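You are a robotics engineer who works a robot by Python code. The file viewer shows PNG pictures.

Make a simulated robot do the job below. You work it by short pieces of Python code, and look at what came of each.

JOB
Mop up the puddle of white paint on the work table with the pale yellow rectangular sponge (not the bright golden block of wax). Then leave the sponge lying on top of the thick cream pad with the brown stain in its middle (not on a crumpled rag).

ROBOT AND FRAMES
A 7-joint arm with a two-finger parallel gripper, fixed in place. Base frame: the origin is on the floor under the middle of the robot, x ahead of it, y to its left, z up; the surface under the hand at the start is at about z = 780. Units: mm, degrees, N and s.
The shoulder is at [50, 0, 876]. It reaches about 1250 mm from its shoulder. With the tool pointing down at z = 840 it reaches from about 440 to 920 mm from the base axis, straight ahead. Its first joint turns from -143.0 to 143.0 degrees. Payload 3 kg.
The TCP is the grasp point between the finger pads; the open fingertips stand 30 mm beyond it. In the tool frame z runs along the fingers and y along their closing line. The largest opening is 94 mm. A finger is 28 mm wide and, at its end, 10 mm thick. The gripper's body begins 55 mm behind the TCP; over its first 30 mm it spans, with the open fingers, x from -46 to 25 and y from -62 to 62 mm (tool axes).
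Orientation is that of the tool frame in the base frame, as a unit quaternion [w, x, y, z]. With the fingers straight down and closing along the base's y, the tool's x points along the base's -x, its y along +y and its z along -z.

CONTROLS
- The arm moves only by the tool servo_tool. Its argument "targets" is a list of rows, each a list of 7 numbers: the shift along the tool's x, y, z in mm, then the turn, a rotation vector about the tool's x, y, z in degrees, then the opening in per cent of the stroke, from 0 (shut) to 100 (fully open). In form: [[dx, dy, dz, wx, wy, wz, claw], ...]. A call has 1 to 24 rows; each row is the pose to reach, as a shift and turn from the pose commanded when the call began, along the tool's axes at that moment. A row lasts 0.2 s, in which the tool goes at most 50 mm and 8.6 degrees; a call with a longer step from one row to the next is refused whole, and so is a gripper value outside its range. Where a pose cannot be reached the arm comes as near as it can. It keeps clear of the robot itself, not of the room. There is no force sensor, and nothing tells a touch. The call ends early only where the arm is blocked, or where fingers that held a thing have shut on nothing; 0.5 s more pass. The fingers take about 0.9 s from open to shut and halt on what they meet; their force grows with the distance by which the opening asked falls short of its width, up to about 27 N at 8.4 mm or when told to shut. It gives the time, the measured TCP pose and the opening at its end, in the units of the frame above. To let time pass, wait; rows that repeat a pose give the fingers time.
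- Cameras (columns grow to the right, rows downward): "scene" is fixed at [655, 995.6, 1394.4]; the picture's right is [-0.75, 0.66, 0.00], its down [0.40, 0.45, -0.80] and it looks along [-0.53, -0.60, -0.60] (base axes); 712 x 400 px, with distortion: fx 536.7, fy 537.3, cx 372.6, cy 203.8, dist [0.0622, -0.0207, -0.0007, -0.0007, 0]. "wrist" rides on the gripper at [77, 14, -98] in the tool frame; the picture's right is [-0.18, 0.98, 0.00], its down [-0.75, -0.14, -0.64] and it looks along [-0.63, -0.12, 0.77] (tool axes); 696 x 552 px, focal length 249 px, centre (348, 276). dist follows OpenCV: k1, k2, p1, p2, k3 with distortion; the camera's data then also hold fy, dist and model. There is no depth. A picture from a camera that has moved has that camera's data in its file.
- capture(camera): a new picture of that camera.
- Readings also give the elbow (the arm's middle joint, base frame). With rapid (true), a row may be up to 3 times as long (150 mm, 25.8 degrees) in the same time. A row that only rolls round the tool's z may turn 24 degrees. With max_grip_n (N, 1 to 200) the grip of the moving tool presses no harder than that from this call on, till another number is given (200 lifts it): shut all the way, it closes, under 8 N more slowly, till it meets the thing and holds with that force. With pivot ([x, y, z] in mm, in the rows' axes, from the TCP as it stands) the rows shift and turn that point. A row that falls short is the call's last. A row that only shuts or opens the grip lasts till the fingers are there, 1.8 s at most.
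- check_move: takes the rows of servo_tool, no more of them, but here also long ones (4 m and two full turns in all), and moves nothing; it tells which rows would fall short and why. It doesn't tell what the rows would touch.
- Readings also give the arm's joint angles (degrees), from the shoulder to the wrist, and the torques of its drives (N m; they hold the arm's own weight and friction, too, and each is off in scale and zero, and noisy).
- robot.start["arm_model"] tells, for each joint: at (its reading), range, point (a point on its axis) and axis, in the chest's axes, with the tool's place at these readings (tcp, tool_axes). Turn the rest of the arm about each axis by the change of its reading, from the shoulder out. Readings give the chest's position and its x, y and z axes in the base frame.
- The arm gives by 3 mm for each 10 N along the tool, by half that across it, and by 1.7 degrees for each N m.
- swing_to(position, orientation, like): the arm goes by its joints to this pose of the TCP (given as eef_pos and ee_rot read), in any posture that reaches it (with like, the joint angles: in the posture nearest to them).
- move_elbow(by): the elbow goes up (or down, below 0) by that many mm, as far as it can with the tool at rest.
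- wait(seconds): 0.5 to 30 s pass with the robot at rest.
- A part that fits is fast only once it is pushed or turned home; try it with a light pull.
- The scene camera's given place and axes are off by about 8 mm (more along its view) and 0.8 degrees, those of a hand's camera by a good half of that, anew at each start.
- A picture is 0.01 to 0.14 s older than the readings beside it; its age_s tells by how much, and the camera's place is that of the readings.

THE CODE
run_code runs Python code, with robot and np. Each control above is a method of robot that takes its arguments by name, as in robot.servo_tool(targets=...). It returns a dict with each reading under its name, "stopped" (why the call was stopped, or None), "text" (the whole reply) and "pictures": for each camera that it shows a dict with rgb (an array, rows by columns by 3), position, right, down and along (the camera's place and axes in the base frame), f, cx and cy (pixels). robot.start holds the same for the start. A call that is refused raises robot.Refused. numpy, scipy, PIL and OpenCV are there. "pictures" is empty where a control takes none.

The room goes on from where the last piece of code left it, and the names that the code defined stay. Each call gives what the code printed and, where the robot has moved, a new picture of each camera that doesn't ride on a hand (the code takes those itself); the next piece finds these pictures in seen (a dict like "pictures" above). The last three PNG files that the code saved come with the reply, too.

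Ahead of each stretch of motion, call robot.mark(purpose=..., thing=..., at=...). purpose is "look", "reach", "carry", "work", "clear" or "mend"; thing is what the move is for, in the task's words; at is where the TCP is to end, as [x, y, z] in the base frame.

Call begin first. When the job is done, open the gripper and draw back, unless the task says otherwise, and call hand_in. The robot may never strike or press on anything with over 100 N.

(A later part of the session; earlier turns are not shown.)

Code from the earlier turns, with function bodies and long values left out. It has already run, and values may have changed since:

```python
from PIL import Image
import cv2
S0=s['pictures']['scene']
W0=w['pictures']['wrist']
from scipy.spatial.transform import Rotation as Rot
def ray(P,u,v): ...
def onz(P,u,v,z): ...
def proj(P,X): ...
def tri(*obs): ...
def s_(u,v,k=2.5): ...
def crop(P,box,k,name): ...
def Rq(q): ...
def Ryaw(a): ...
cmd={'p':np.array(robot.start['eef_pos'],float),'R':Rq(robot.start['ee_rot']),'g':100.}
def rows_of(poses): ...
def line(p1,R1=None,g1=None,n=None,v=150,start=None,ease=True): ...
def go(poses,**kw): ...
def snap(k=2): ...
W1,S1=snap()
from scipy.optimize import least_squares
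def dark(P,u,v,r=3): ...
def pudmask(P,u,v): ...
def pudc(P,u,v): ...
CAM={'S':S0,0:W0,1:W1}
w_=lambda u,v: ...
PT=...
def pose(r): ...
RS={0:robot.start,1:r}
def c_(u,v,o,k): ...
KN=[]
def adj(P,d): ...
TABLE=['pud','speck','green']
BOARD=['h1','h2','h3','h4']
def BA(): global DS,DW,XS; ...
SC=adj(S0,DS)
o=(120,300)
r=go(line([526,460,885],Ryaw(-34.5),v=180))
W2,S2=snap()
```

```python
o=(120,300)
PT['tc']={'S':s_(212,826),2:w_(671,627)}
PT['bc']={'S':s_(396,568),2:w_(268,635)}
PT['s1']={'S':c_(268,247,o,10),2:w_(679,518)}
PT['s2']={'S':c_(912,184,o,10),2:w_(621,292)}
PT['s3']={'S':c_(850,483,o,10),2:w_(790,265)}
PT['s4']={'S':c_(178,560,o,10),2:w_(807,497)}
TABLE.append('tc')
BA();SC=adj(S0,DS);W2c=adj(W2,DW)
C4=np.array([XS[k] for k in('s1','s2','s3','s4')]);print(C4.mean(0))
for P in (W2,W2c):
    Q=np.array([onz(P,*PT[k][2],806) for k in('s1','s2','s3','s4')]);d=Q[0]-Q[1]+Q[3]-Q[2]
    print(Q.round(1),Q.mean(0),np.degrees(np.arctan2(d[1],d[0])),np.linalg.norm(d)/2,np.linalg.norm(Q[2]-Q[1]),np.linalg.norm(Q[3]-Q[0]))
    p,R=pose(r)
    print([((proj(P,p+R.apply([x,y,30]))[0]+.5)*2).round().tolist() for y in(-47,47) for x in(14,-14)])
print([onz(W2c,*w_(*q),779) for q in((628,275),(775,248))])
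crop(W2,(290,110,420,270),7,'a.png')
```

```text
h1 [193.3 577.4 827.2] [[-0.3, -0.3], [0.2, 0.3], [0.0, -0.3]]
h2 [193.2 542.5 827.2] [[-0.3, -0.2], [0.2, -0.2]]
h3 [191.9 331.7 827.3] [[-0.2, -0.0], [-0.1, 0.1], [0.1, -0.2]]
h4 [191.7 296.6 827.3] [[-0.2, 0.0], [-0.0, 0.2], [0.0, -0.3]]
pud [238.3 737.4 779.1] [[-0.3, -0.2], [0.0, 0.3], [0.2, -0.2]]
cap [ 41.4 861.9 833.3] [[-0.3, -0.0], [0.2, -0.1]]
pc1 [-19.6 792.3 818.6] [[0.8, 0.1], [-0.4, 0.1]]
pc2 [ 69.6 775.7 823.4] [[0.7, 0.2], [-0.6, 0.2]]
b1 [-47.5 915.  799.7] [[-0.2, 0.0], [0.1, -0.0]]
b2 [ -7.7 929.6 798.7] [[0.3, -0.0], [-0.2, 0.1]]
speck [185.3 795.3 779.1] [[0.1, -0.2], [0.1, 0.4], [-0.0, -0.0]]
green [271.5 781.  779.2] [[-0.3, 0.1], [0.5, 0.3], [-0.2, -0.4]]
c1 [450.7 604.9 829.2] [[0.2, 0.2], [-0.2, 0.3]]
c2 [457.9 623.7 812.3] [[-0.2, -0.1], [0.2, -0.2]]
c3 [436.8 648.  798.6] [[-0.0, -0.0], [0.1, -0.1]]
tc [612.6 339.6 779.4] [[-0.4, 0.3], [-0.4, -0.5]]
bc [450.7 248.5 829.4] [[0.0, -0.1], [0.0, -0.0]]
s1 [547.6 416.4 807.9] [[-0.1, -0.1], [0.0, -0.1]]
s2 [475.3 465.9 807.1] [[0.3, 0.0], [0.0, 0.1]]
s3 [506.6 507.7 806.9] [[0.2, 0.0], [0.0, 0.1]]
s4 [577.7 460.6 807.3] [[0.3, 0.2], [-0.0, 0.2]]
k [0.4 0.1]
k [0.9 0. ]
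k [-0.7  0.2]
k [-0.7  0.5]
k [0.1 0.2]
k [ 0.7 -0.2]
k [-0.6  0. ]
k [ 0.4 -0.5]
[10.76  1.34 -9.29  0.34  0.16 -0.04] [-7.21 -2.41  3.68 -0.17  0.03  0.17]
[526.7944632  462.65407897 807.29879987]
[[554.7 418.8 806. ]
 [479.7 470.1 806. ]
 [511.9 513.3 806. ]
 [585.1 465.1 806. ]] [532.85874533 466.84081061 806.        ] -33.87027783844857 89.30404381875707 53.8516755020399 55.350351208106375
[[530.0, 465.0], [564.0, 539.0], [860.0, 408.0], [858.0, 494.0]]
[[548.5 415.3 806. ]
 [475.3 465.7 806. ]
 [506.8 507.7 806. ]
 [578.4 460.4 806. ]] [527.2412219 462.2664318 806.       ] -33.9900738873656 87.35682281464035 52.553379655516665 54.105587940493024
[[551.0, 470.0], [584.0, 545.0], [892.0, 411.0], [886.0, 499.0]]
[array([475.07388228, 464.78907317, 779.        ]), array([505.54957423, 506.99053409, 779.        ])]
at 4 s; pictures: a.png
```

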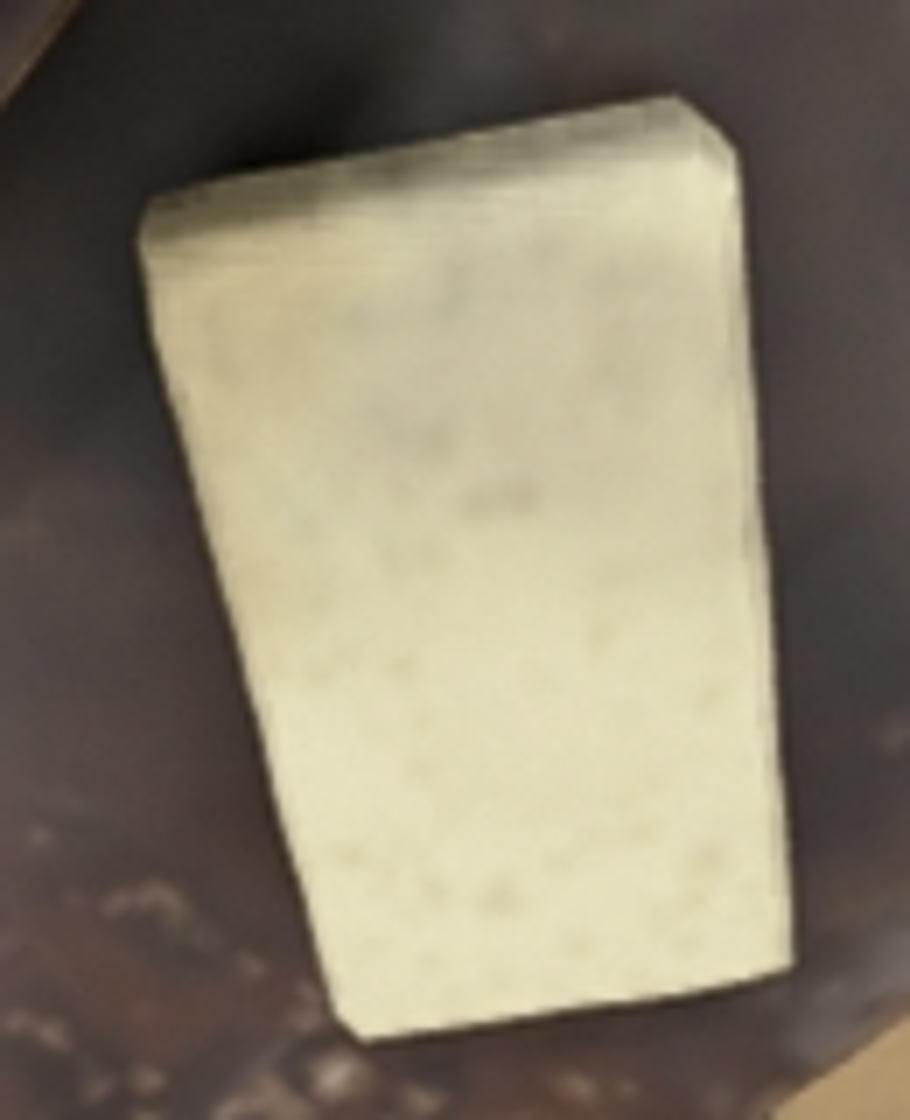

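```python
robot.mark(purpose='reach',thing='pale yellow sponge',at=[527,462.5,819])
P=line([527.2,462.7,819],Ryaw(-34),g1=85,n=5)
P+= [P[-1],(P[-1][0],P[-1][1],0)]
r=go(P,max_grip_n=18);W3,S3=snap();RG=r
crop(S3,(100,250,260,390),6,'a.png')
```

```text
cmd [527.2 462.7 819. ] stopped None
time: 8.9
eef_pos: [526.7, 463.0, 820.2]
ee_rot: [0.0, 0.292, 0.957, 0.0]
finger_gap: 25.0
joint angles: [-51.7, 16.3, 7.7, 20.6, -13.4, 16.2, 82.9]
joint torques: [-4.02, -17.76, -0.53, -2.78, -0.07, 0.0, 0.34]
elbow: [409.5, 327.8, 1264.1]
joints allow a turn about the tool's z of: [100.0, -260.0]
chest position: [-0.1, 0.6, 960.9]
chest axes: [[1.0, 0.0, -0.0001], [0.0, 1.0, -0.0001], [0.0001, 0.0001, 1.0]]
at 9 s; pictures: scene, w3.png, a.png
```

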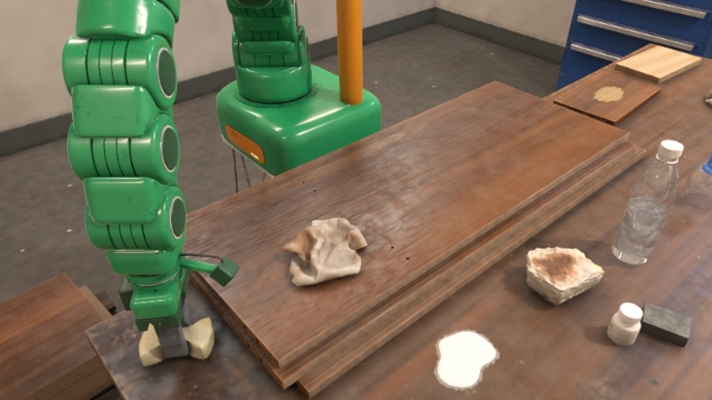

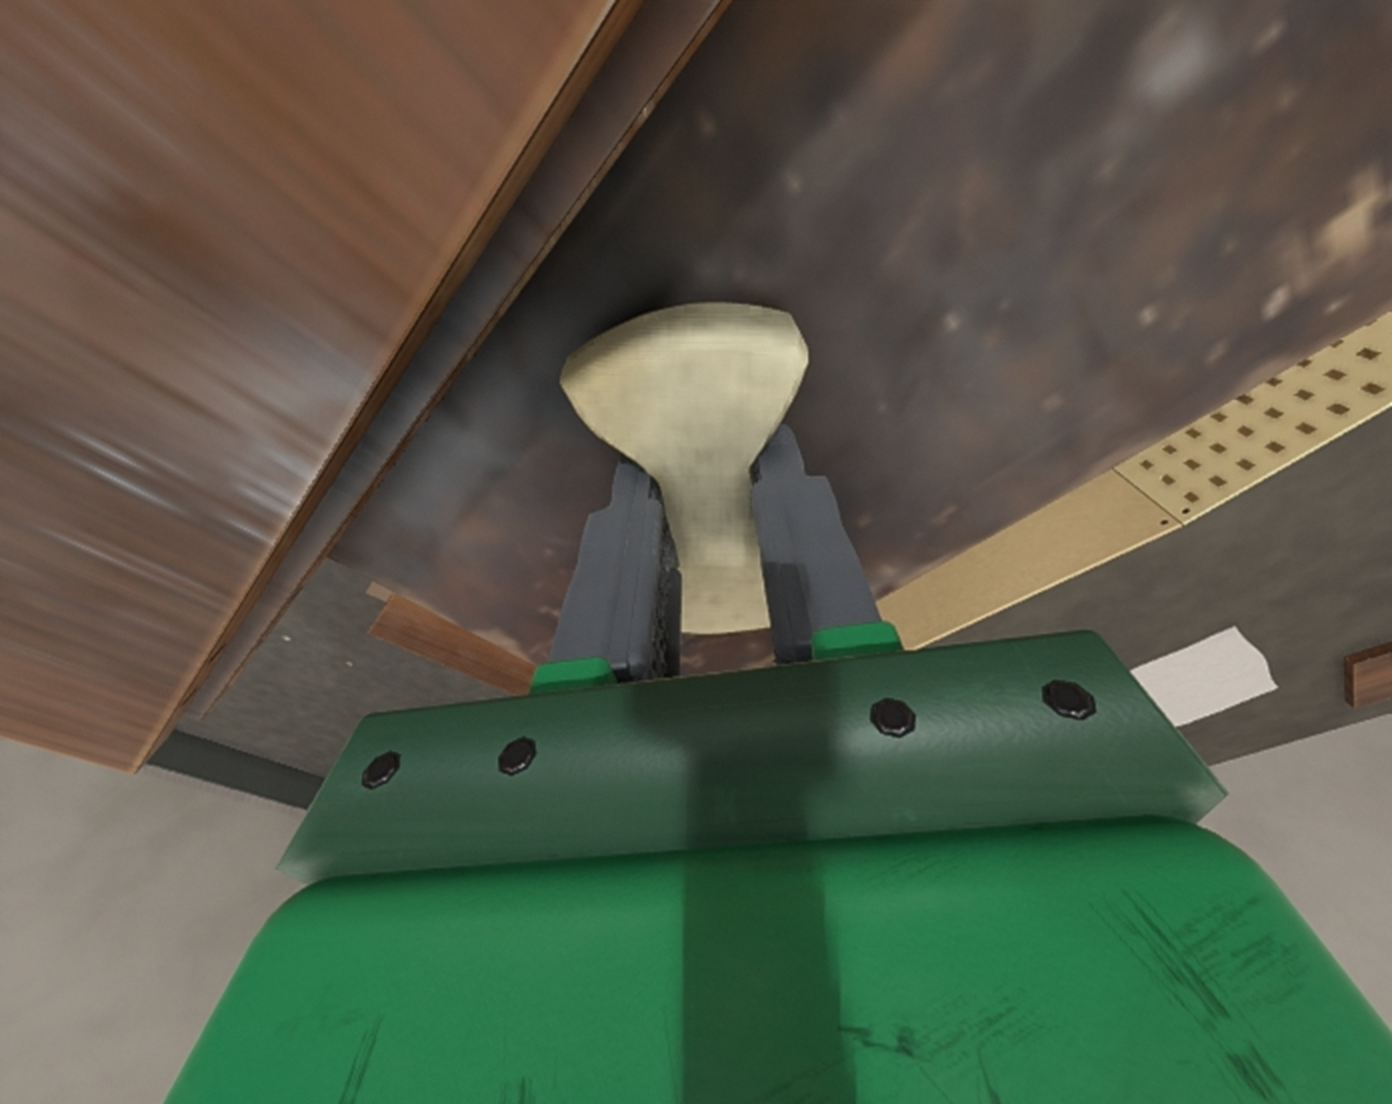

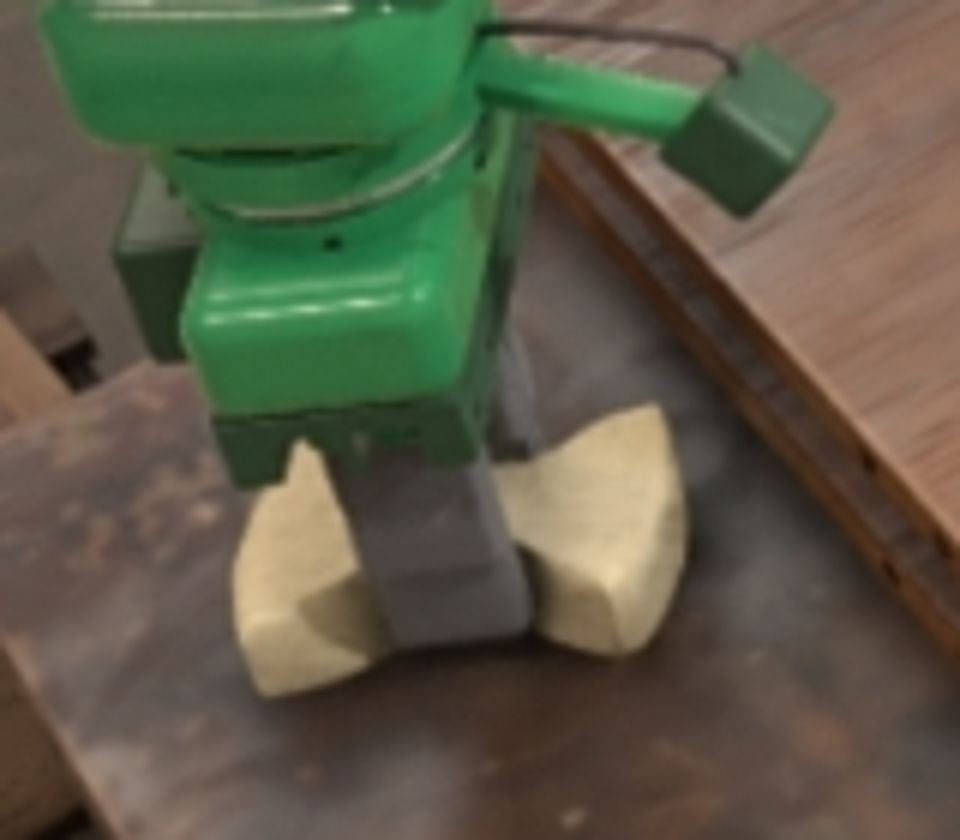

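```python
def ortho(P,x0=100,x1=450,y0=600,y1=1000,z=779,k=2.5,grid=50):
    xs=np.arange(x0,x1,1/k);ys=np.arange(y1,y0,-1/k);X,Y=np.meshgrid(xs,ys)
    uv=proj(P,np.c_[X.ravel(),Y.ravel(),np.full(X.size,z)]).reshape(*X.shape,2).astype(np.float32)
    im=cv2.remap(P['rgb'],uv[...,0],uv[...,1],cv2.INTER_CUBIC)
    if grid:
        for x in range(int(np.ceil(x0/grid)*grid),x1,grid):
            cv2.putText(im,str(x),(int((x-x0)*k),14),0,.45,(0,255,255),1)
            for y in range(int(np.ceil(y0/grid)*grid),y1,grid):
                cv2.drawMarker(im,(int((x-x0)*k),int((y1-y)*k)),(0,255,255),0,7)
                cv2.putText(im,str(y),(2,int((y1-y)*k)-3),0,.45,(0,255,255),1)
    return im
Image.fromarray(np.hstack([ortho(adj(W1,DW)),ortho(SC)])).save('a.png')
Image.fromarray(np.hstack([ortho(P,-80,130,640,840,820,4,20) for P in (adj(W0,DW),SC)])).save('b.png')
print('bottle',onz(SC,*s_(1575,630),779))
```

```text
bottle [-142.39913288  781.93077031  779.        ]
at 9 s; pictures: a.png, b.png
```

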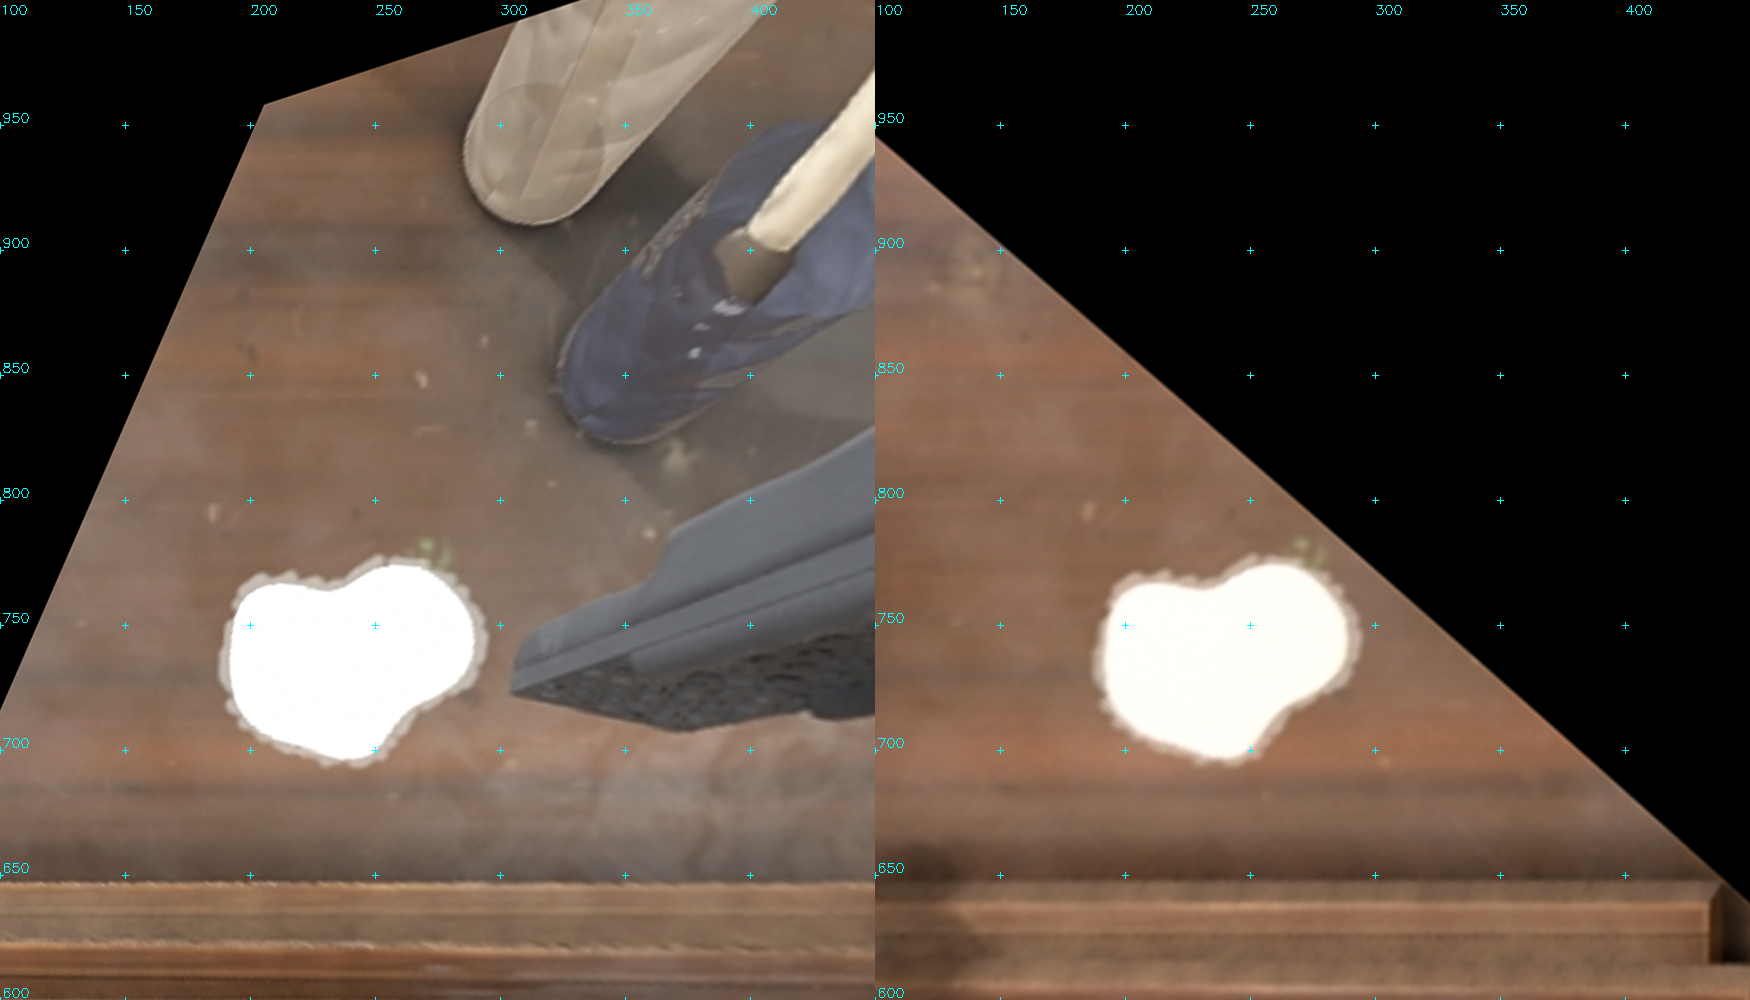

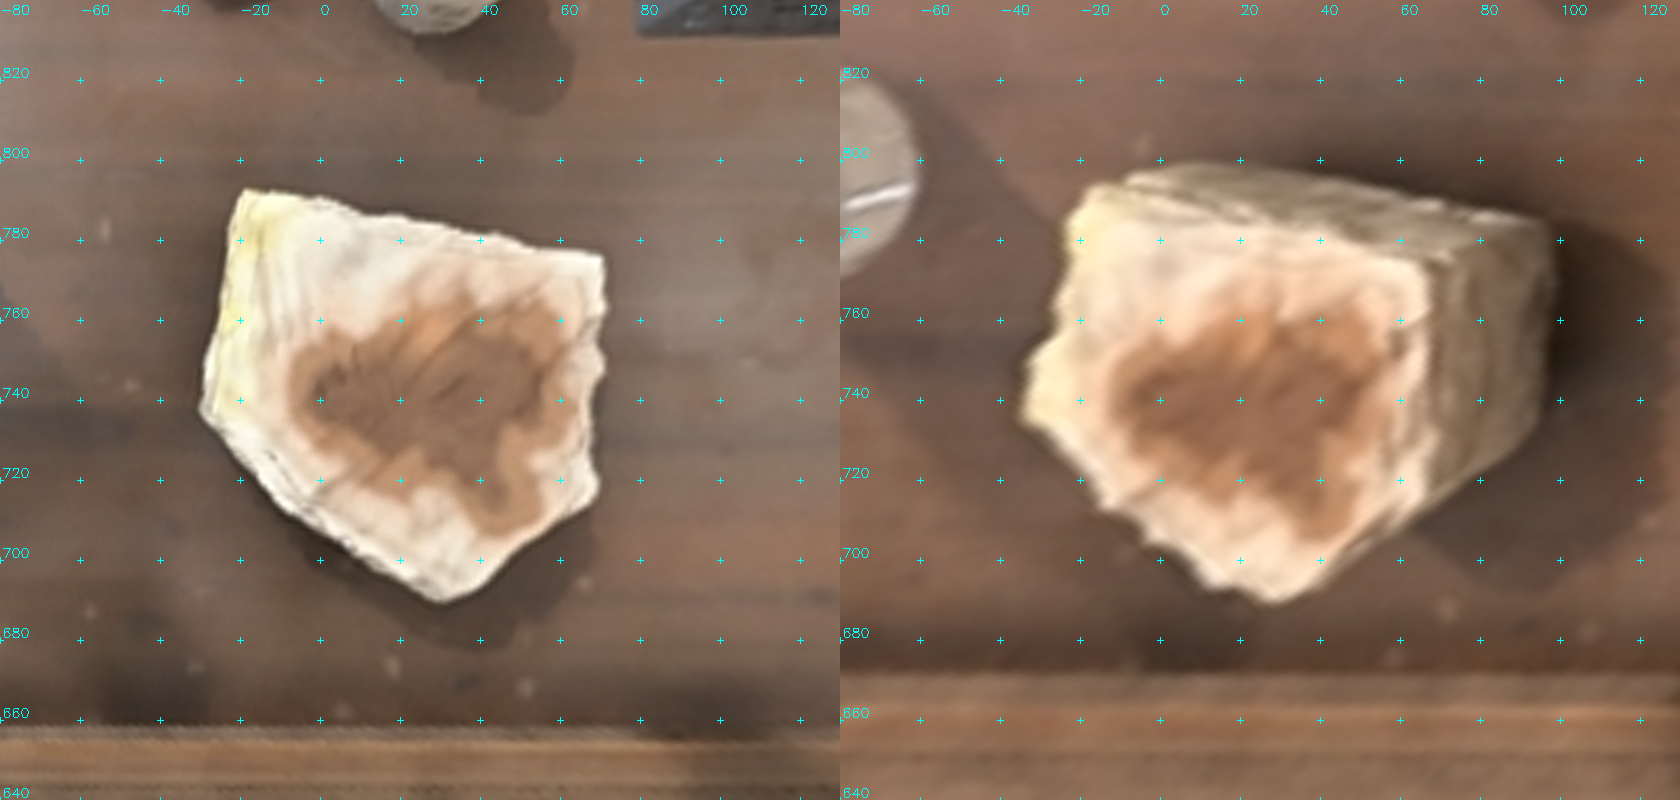

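```python
from scipy.interpolate import PchipInterpolator
def path(pts,yaws,g,v=150,n=None,ease=.6):
    pts=np.array([cmd['p']]+list(pts),float);d=np.r_[0,np.cumsum(np.linalg.norm(np.diff(pts,axis=0),axis=1))]
    f=PchipInterpolator(d,pts);fy=PchipInterpolator(d,yaws)
    n=n or int(np.ceil(d[-1]/v/.2));t=np.arange(1,n+1)/n;t=(1-ease)*t+ease*(3*t*t-2*t**3)
    return [(f(a),Ryaw(float(fy(a))),g) for a in t*d[-1]]
G=41
robot.mark(purpose='carry',thing='pale yellow sponge',at=[222,694,838])
P=[(cmd['p'],cmd['R'],G)]+path([[527,463,870],[490,492,912],[380,590,918],[262,682,900],[225,694,868],[222,694,838]],[-34,-34,-30,-17,-3,0,0],G,v=160)
print(len(P),robot.check_move(targets=rows_of(P))['text'])
r=go(P);W4,S4=snap()
crop(S4,(370,240,530,400),6,'a.png')
```

```text
17 every row is in reach
cmd [222. 694. 838.] stopped None
time: 13.2
eef_pos: [220.4, 694.3, 835.8]
ee_rot: [0.0, 0.0, 1.0, 0.001]
finger_gap: 41.1
joint angles: [-76.2, 18.0, 0.1, 17.2, 0.0, 19.0, 76.2]
joint torques: [-3.53, -22.94, 0.59, -5.43, -0.13, 0.05, 0.36]
elbow: [175.6, 499.1, 1256.7]
joints allow a turn about the tool's z of: [90.0, -250.0]
chest position: [-0.2, 0.6, 960.9]
chest axes: [[1.0, 0.0, 0.0], [0.0, 1.0, -0.0001], [0.0, 0.0001, 1.0]]
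at 13 s; pictures: scene, w4.png, a.png
```

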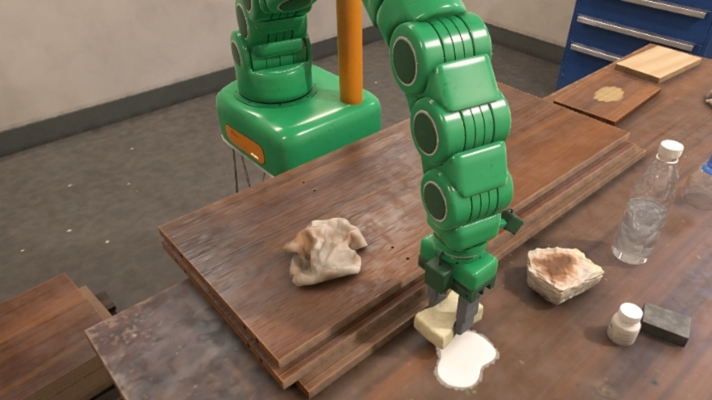

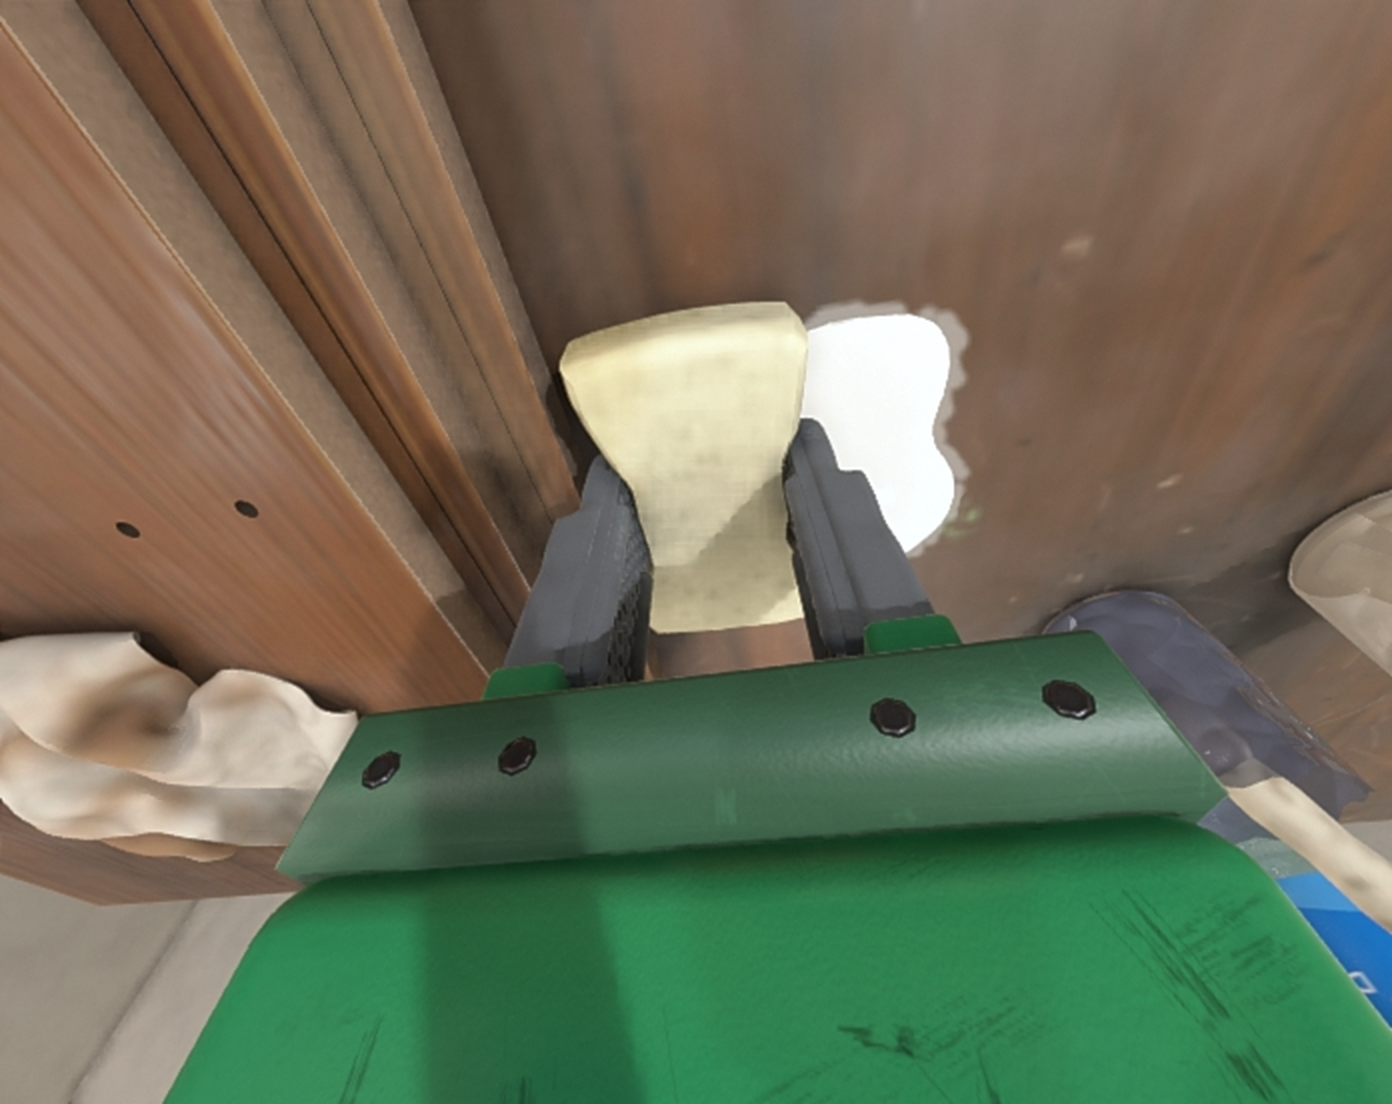

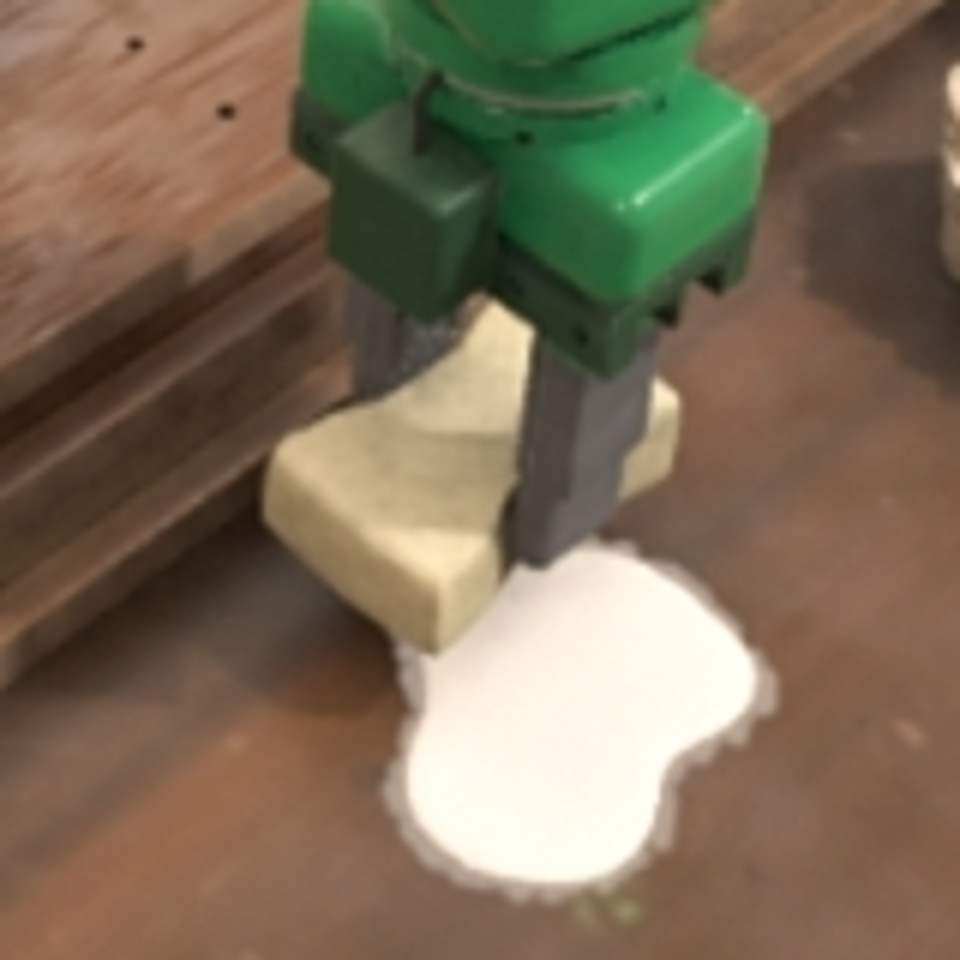

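```python
robot.mark(purpose='work',thing='puddle of white paint',at=[220,778,817])
P=line([221,694,817],n=4)
P+=line([220,778,817],n=18,start=P[-1],ease=False)
r=go(P);W5,S5=snap()
crop(S5,(400,240,560,400),6,'a.png')
```

```text
cmd [220. 778. 817.] stopped None
time: 17.8
eef_pos: [218.0, 777.2, 817.6]
ee_rot: [-0.002, 0.001, 1.0, -0.002]
finger_gap: 41.1
joint angles: [-76.0, 22.7, -1.2, 10.3, 1.1, 23.7, 78.1]
joint torques: [-3.91, -17.73, 0.42, -3.85, -0.06, -0.54, 0.38]
elbow: [171.9, 547.4, 1191.4]
joints allow a turn about the tool's z of: [90.0, -260.0]
chest position: [-0.2, 0.6, 960.9]
chest axes: [[1.0, 0.0, 0.0], [0.0, 1.0, -0.0001], [0.0, 0.0001, 1.0]]
at 18 s; pictures: scene, w5.png, a.png
```

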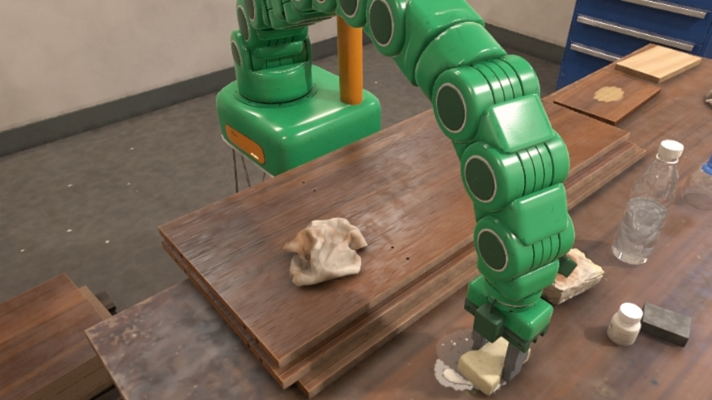

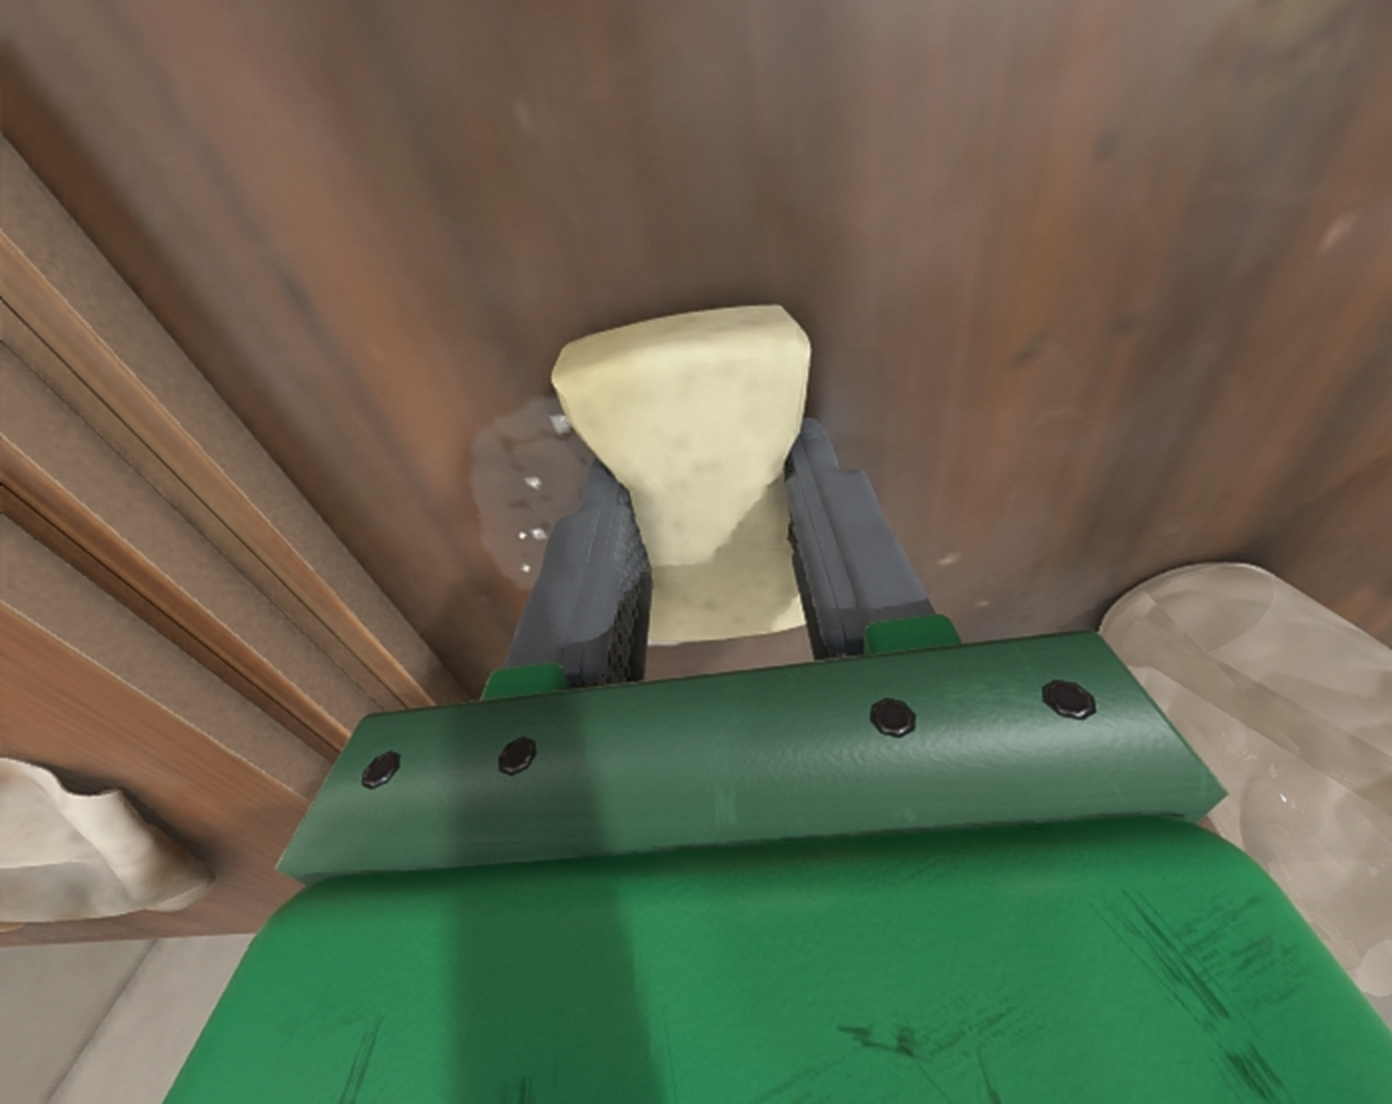

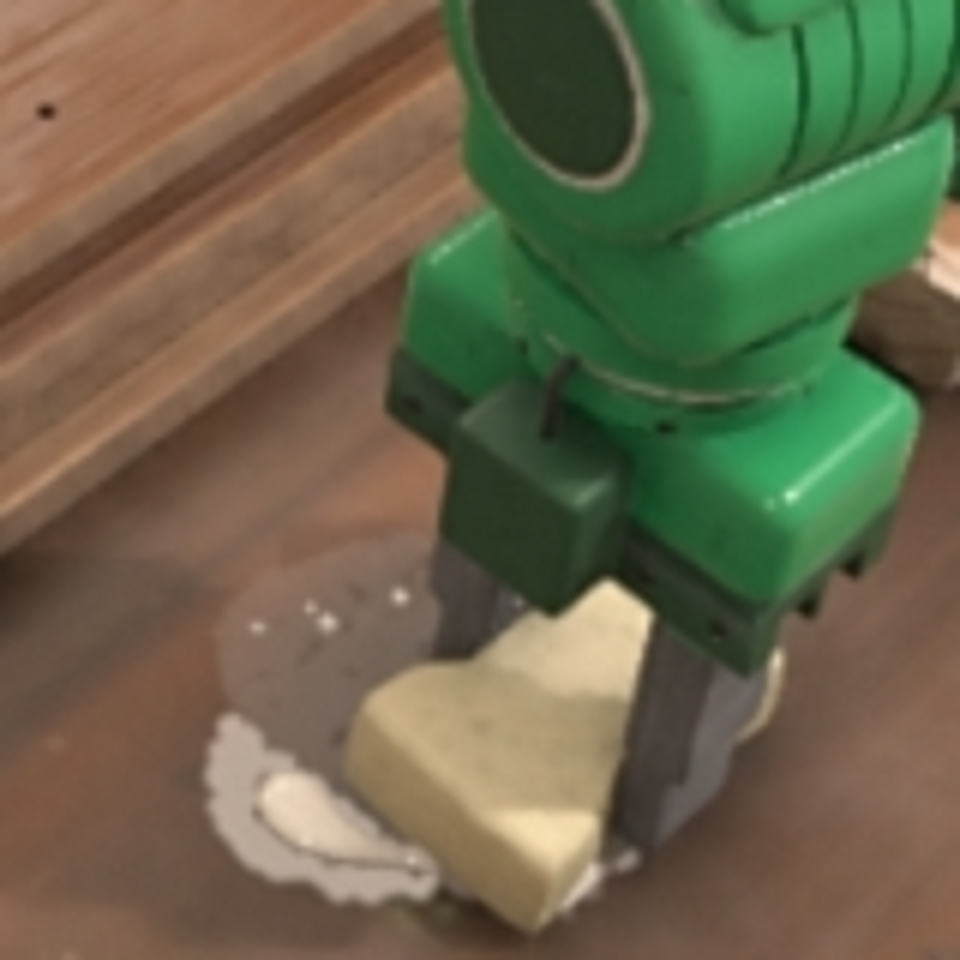

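```python
print(onz(SC,*c_(590,885,(400,240),6),779),onz(SC,*c_(630,858,(400,240),6),779))
robot.mark(purpose='work',thing='puddle of white paint',at=[262,700,816.5])
Z=816.5
r=go(path([[228,792,Z],[246,796,Z],[262,786,Z],[266,765,Z]],[0]*5,G,n=18,ease=0))
r=go(path([[266,730,Z],[262,698,Z]],[0]*3,G,n=18,ease=0));W6,S6=snap()
crop(S6,(380,240,540,400),6,'a.png')
```

```text
[241.70661155 799.25244865 779.        ] [229.52843342 800.85584886 779.        ]
cmd [266.  765.  816.5] stopped None
time: 21.7
eef_pos: [266.7, 764.9, 817.1]
ee_rot: [-0.001, 0.0, 1.0, 0.002]
finger_gap: 41.1
joint angles: [-77.8, 22.6, 2.7, 10.4, -1.9, 23.4, 73.6]
joint torques: [-3.56, -20.37, 0.48, -1.7, -0.25, 0.39, 0.4]
elbow: [201.0, 539.6, 1194.0]
joints allow a turn about the tool's z of: [100.0, -260.0]
chest position: [-0.2, 0.6, 960.9]
chest axes: [[1.0, 0.0, 0.0], [0.0, 1.0, -0.0001], [0.0, 0.0001, 1.0]]
cmd [262.  698.  816.5] stopped None
time: 25.6
eef_pos: [261.4, 698.1, 817.3]
ee_rot: [-0.001, 0.0, 1.0, 0.002]
finger_gap: 41.1
joint angles: [-75.9, 19.2, 2.4, 16.2, -2.9, 19.1, 73.5]
joint torques: [-3.5, -19.51, 0.34, -2.06, -0.17, 0.37, 0.35]
elbow: [203.5, 501.5, 1233.5]
joints allow a turn about the tool's z of: [100.0, -240.0]
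chest position: [-0.2, 0.6, 960.9]
chest axes: [[1.0, 0.0, 0.0], [0.0, 1.0, -0.0001], [0.0, 0.0001, 1.0]]
at 26 s; pictures: scene, w6.png, a.png
```

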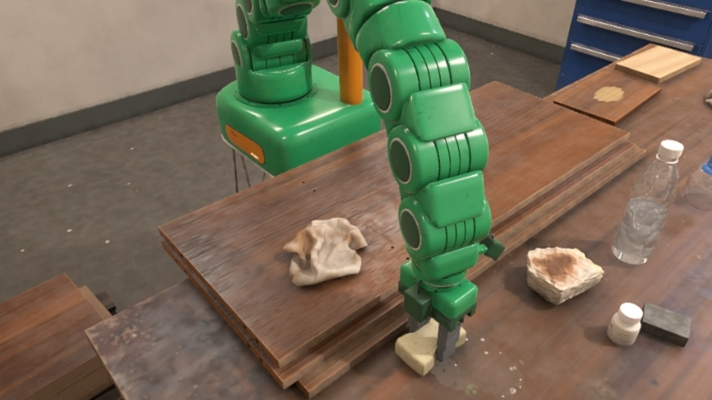

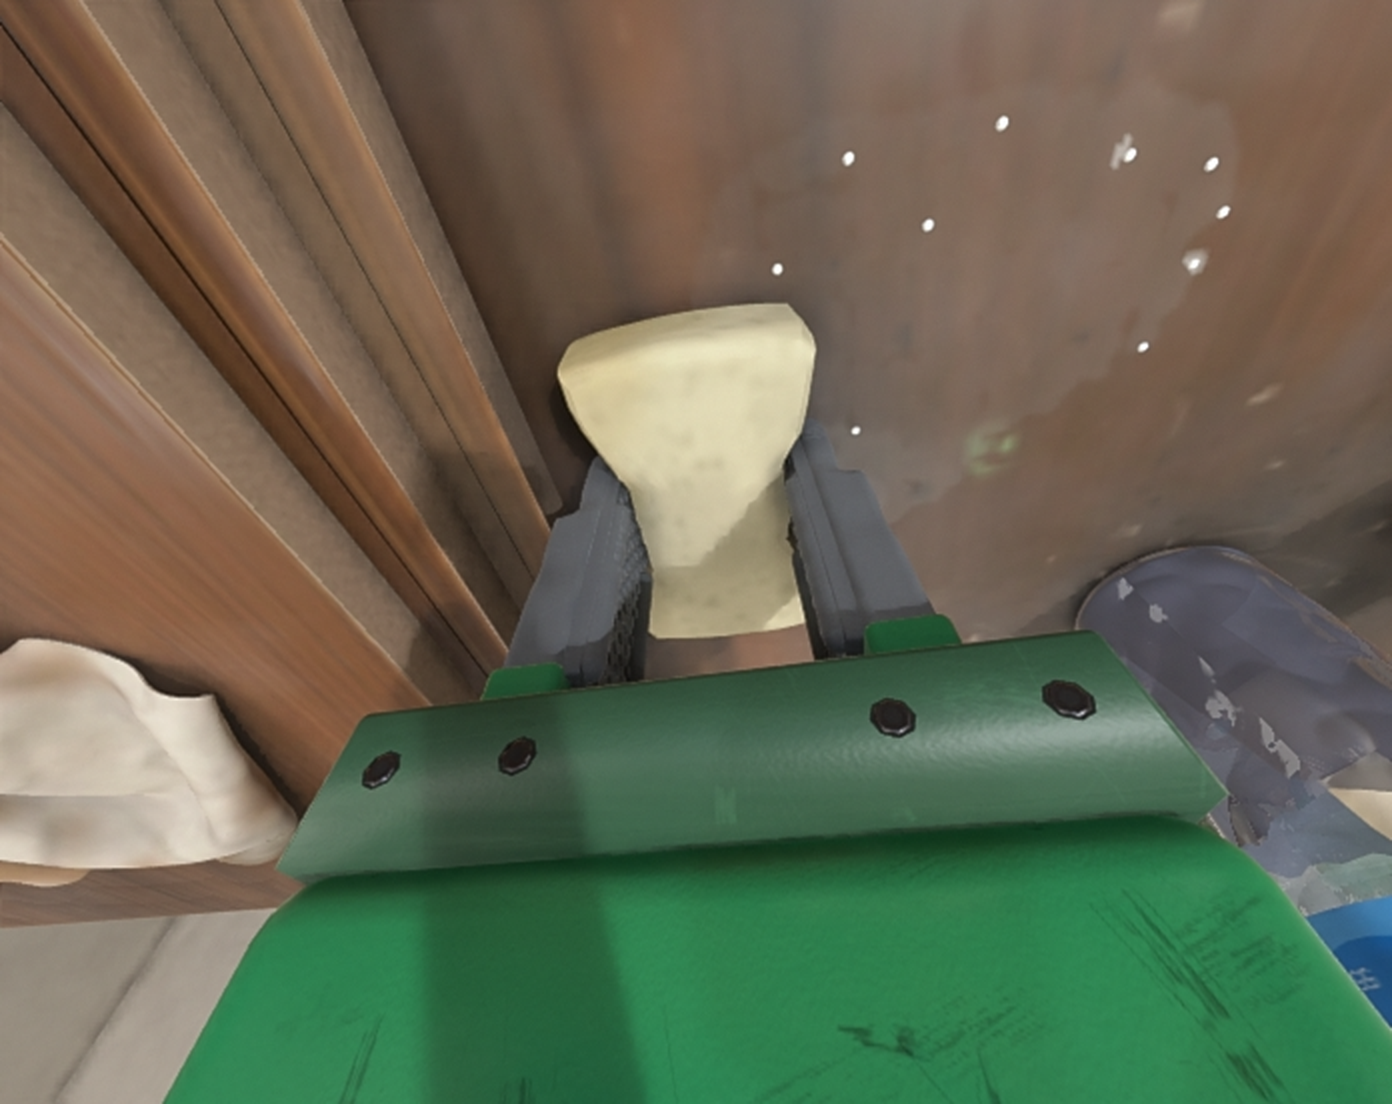

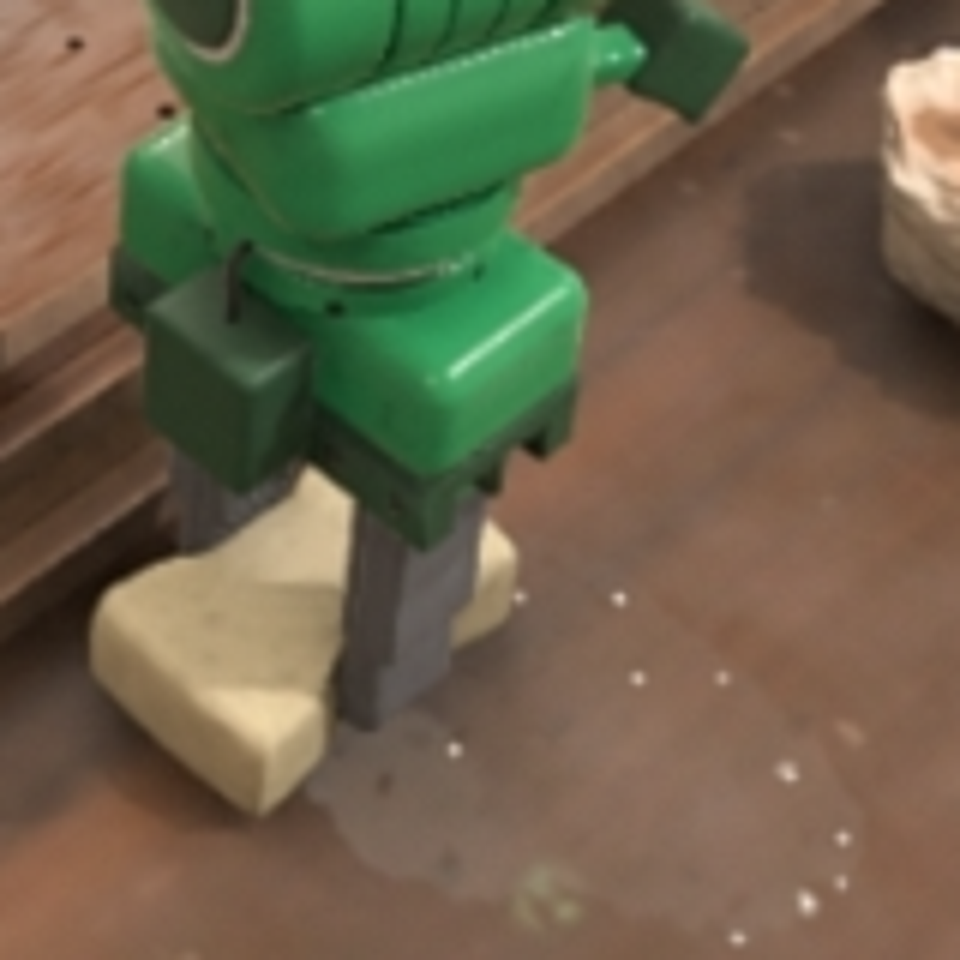

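```python
W6c=adj(W6,DW)
for q in [(848,158),(777,269),(928,225),(1002,123),(1127,154),(1211,164),(1223,212),(1194,263),(1143,347),(855,430)]: print(onz(W6c,*w_(*q),779).round())
Image.fromarray(np.hstack([ortho(P,150,330,650,860,779,4,20) for P in (W6c,adj(S6,DS))])).save('b.png')
```

```text
[195. 736. 779.]
[213. 720. 779.]
[211. 754. 779.]
[196. 767. 779.]
[206. 793. 779.]
[211. 811. 779.]
[221. 818. 779.]
[230. 816. 779.]
[249. 811. 779.]
[258. 739. 779.]
at 26 s; pictures: b.png
```

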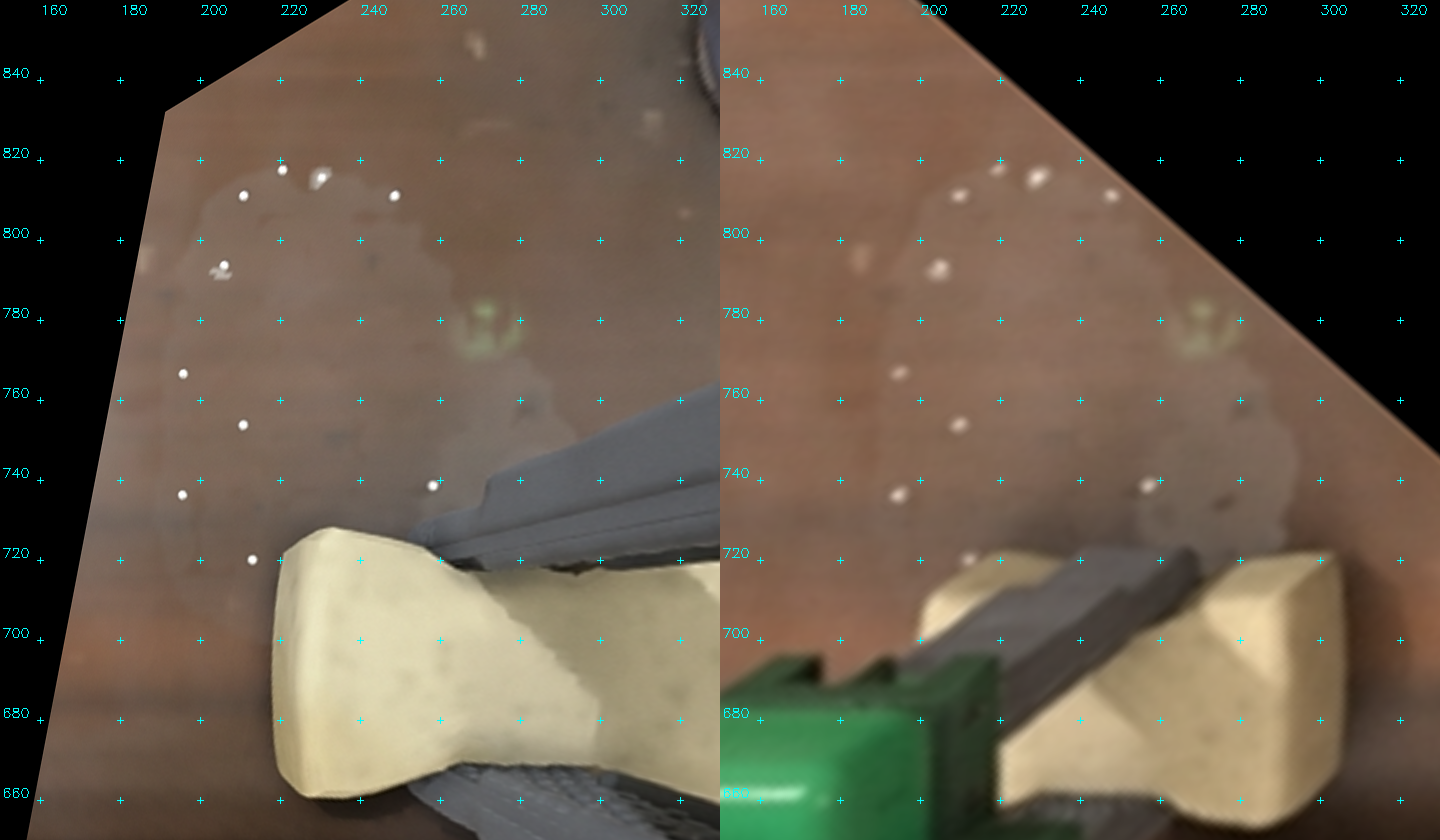

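```python
robot.mark(purpose='work',thing='puddle of white paint',at=[228,816,816.5])
r=go(path([[263,730,Z],[260,765,Z],[245,800,Z],[228,816,Z]],[0]*5,G,n=24,ease=0));W7,S7=snap()
Image.fromarray(np.hstack([ortho(P,150,330,650,860,779,4,20) for P in (adj(W7,DW),adj(S7,DS))])).save('b.png')
```

```text
cmd [228.  816.  816.5] stopped None
time: 30.8
eef_pos: [226.1, 816.5, 815.1]
ee_rot: [0.0, 0.0, 1.0, -0.001]
finger_gap: 41.1
joint angles: [-77.9, 25.5, 0.1, 5.5, 0.0, 27.2, 77.9]
joint torques: [-4.35, -20.09, -0.04, -3.73, 0.27, 0.09, 0.39]
elbow: [171.0, 568.9, 1153.6]
joints allow a turn about the tool's z of: [70.0, -260.0]
chest position: [-0.2, 0.6, 960.9]
chest axes: [[1.0, 0.0, 0.0], [0.0, 1.0, -0.0001], [0.0, 0.0001, 1.0]]
at 31 s; pictures: scene, w7.png, b.png
```

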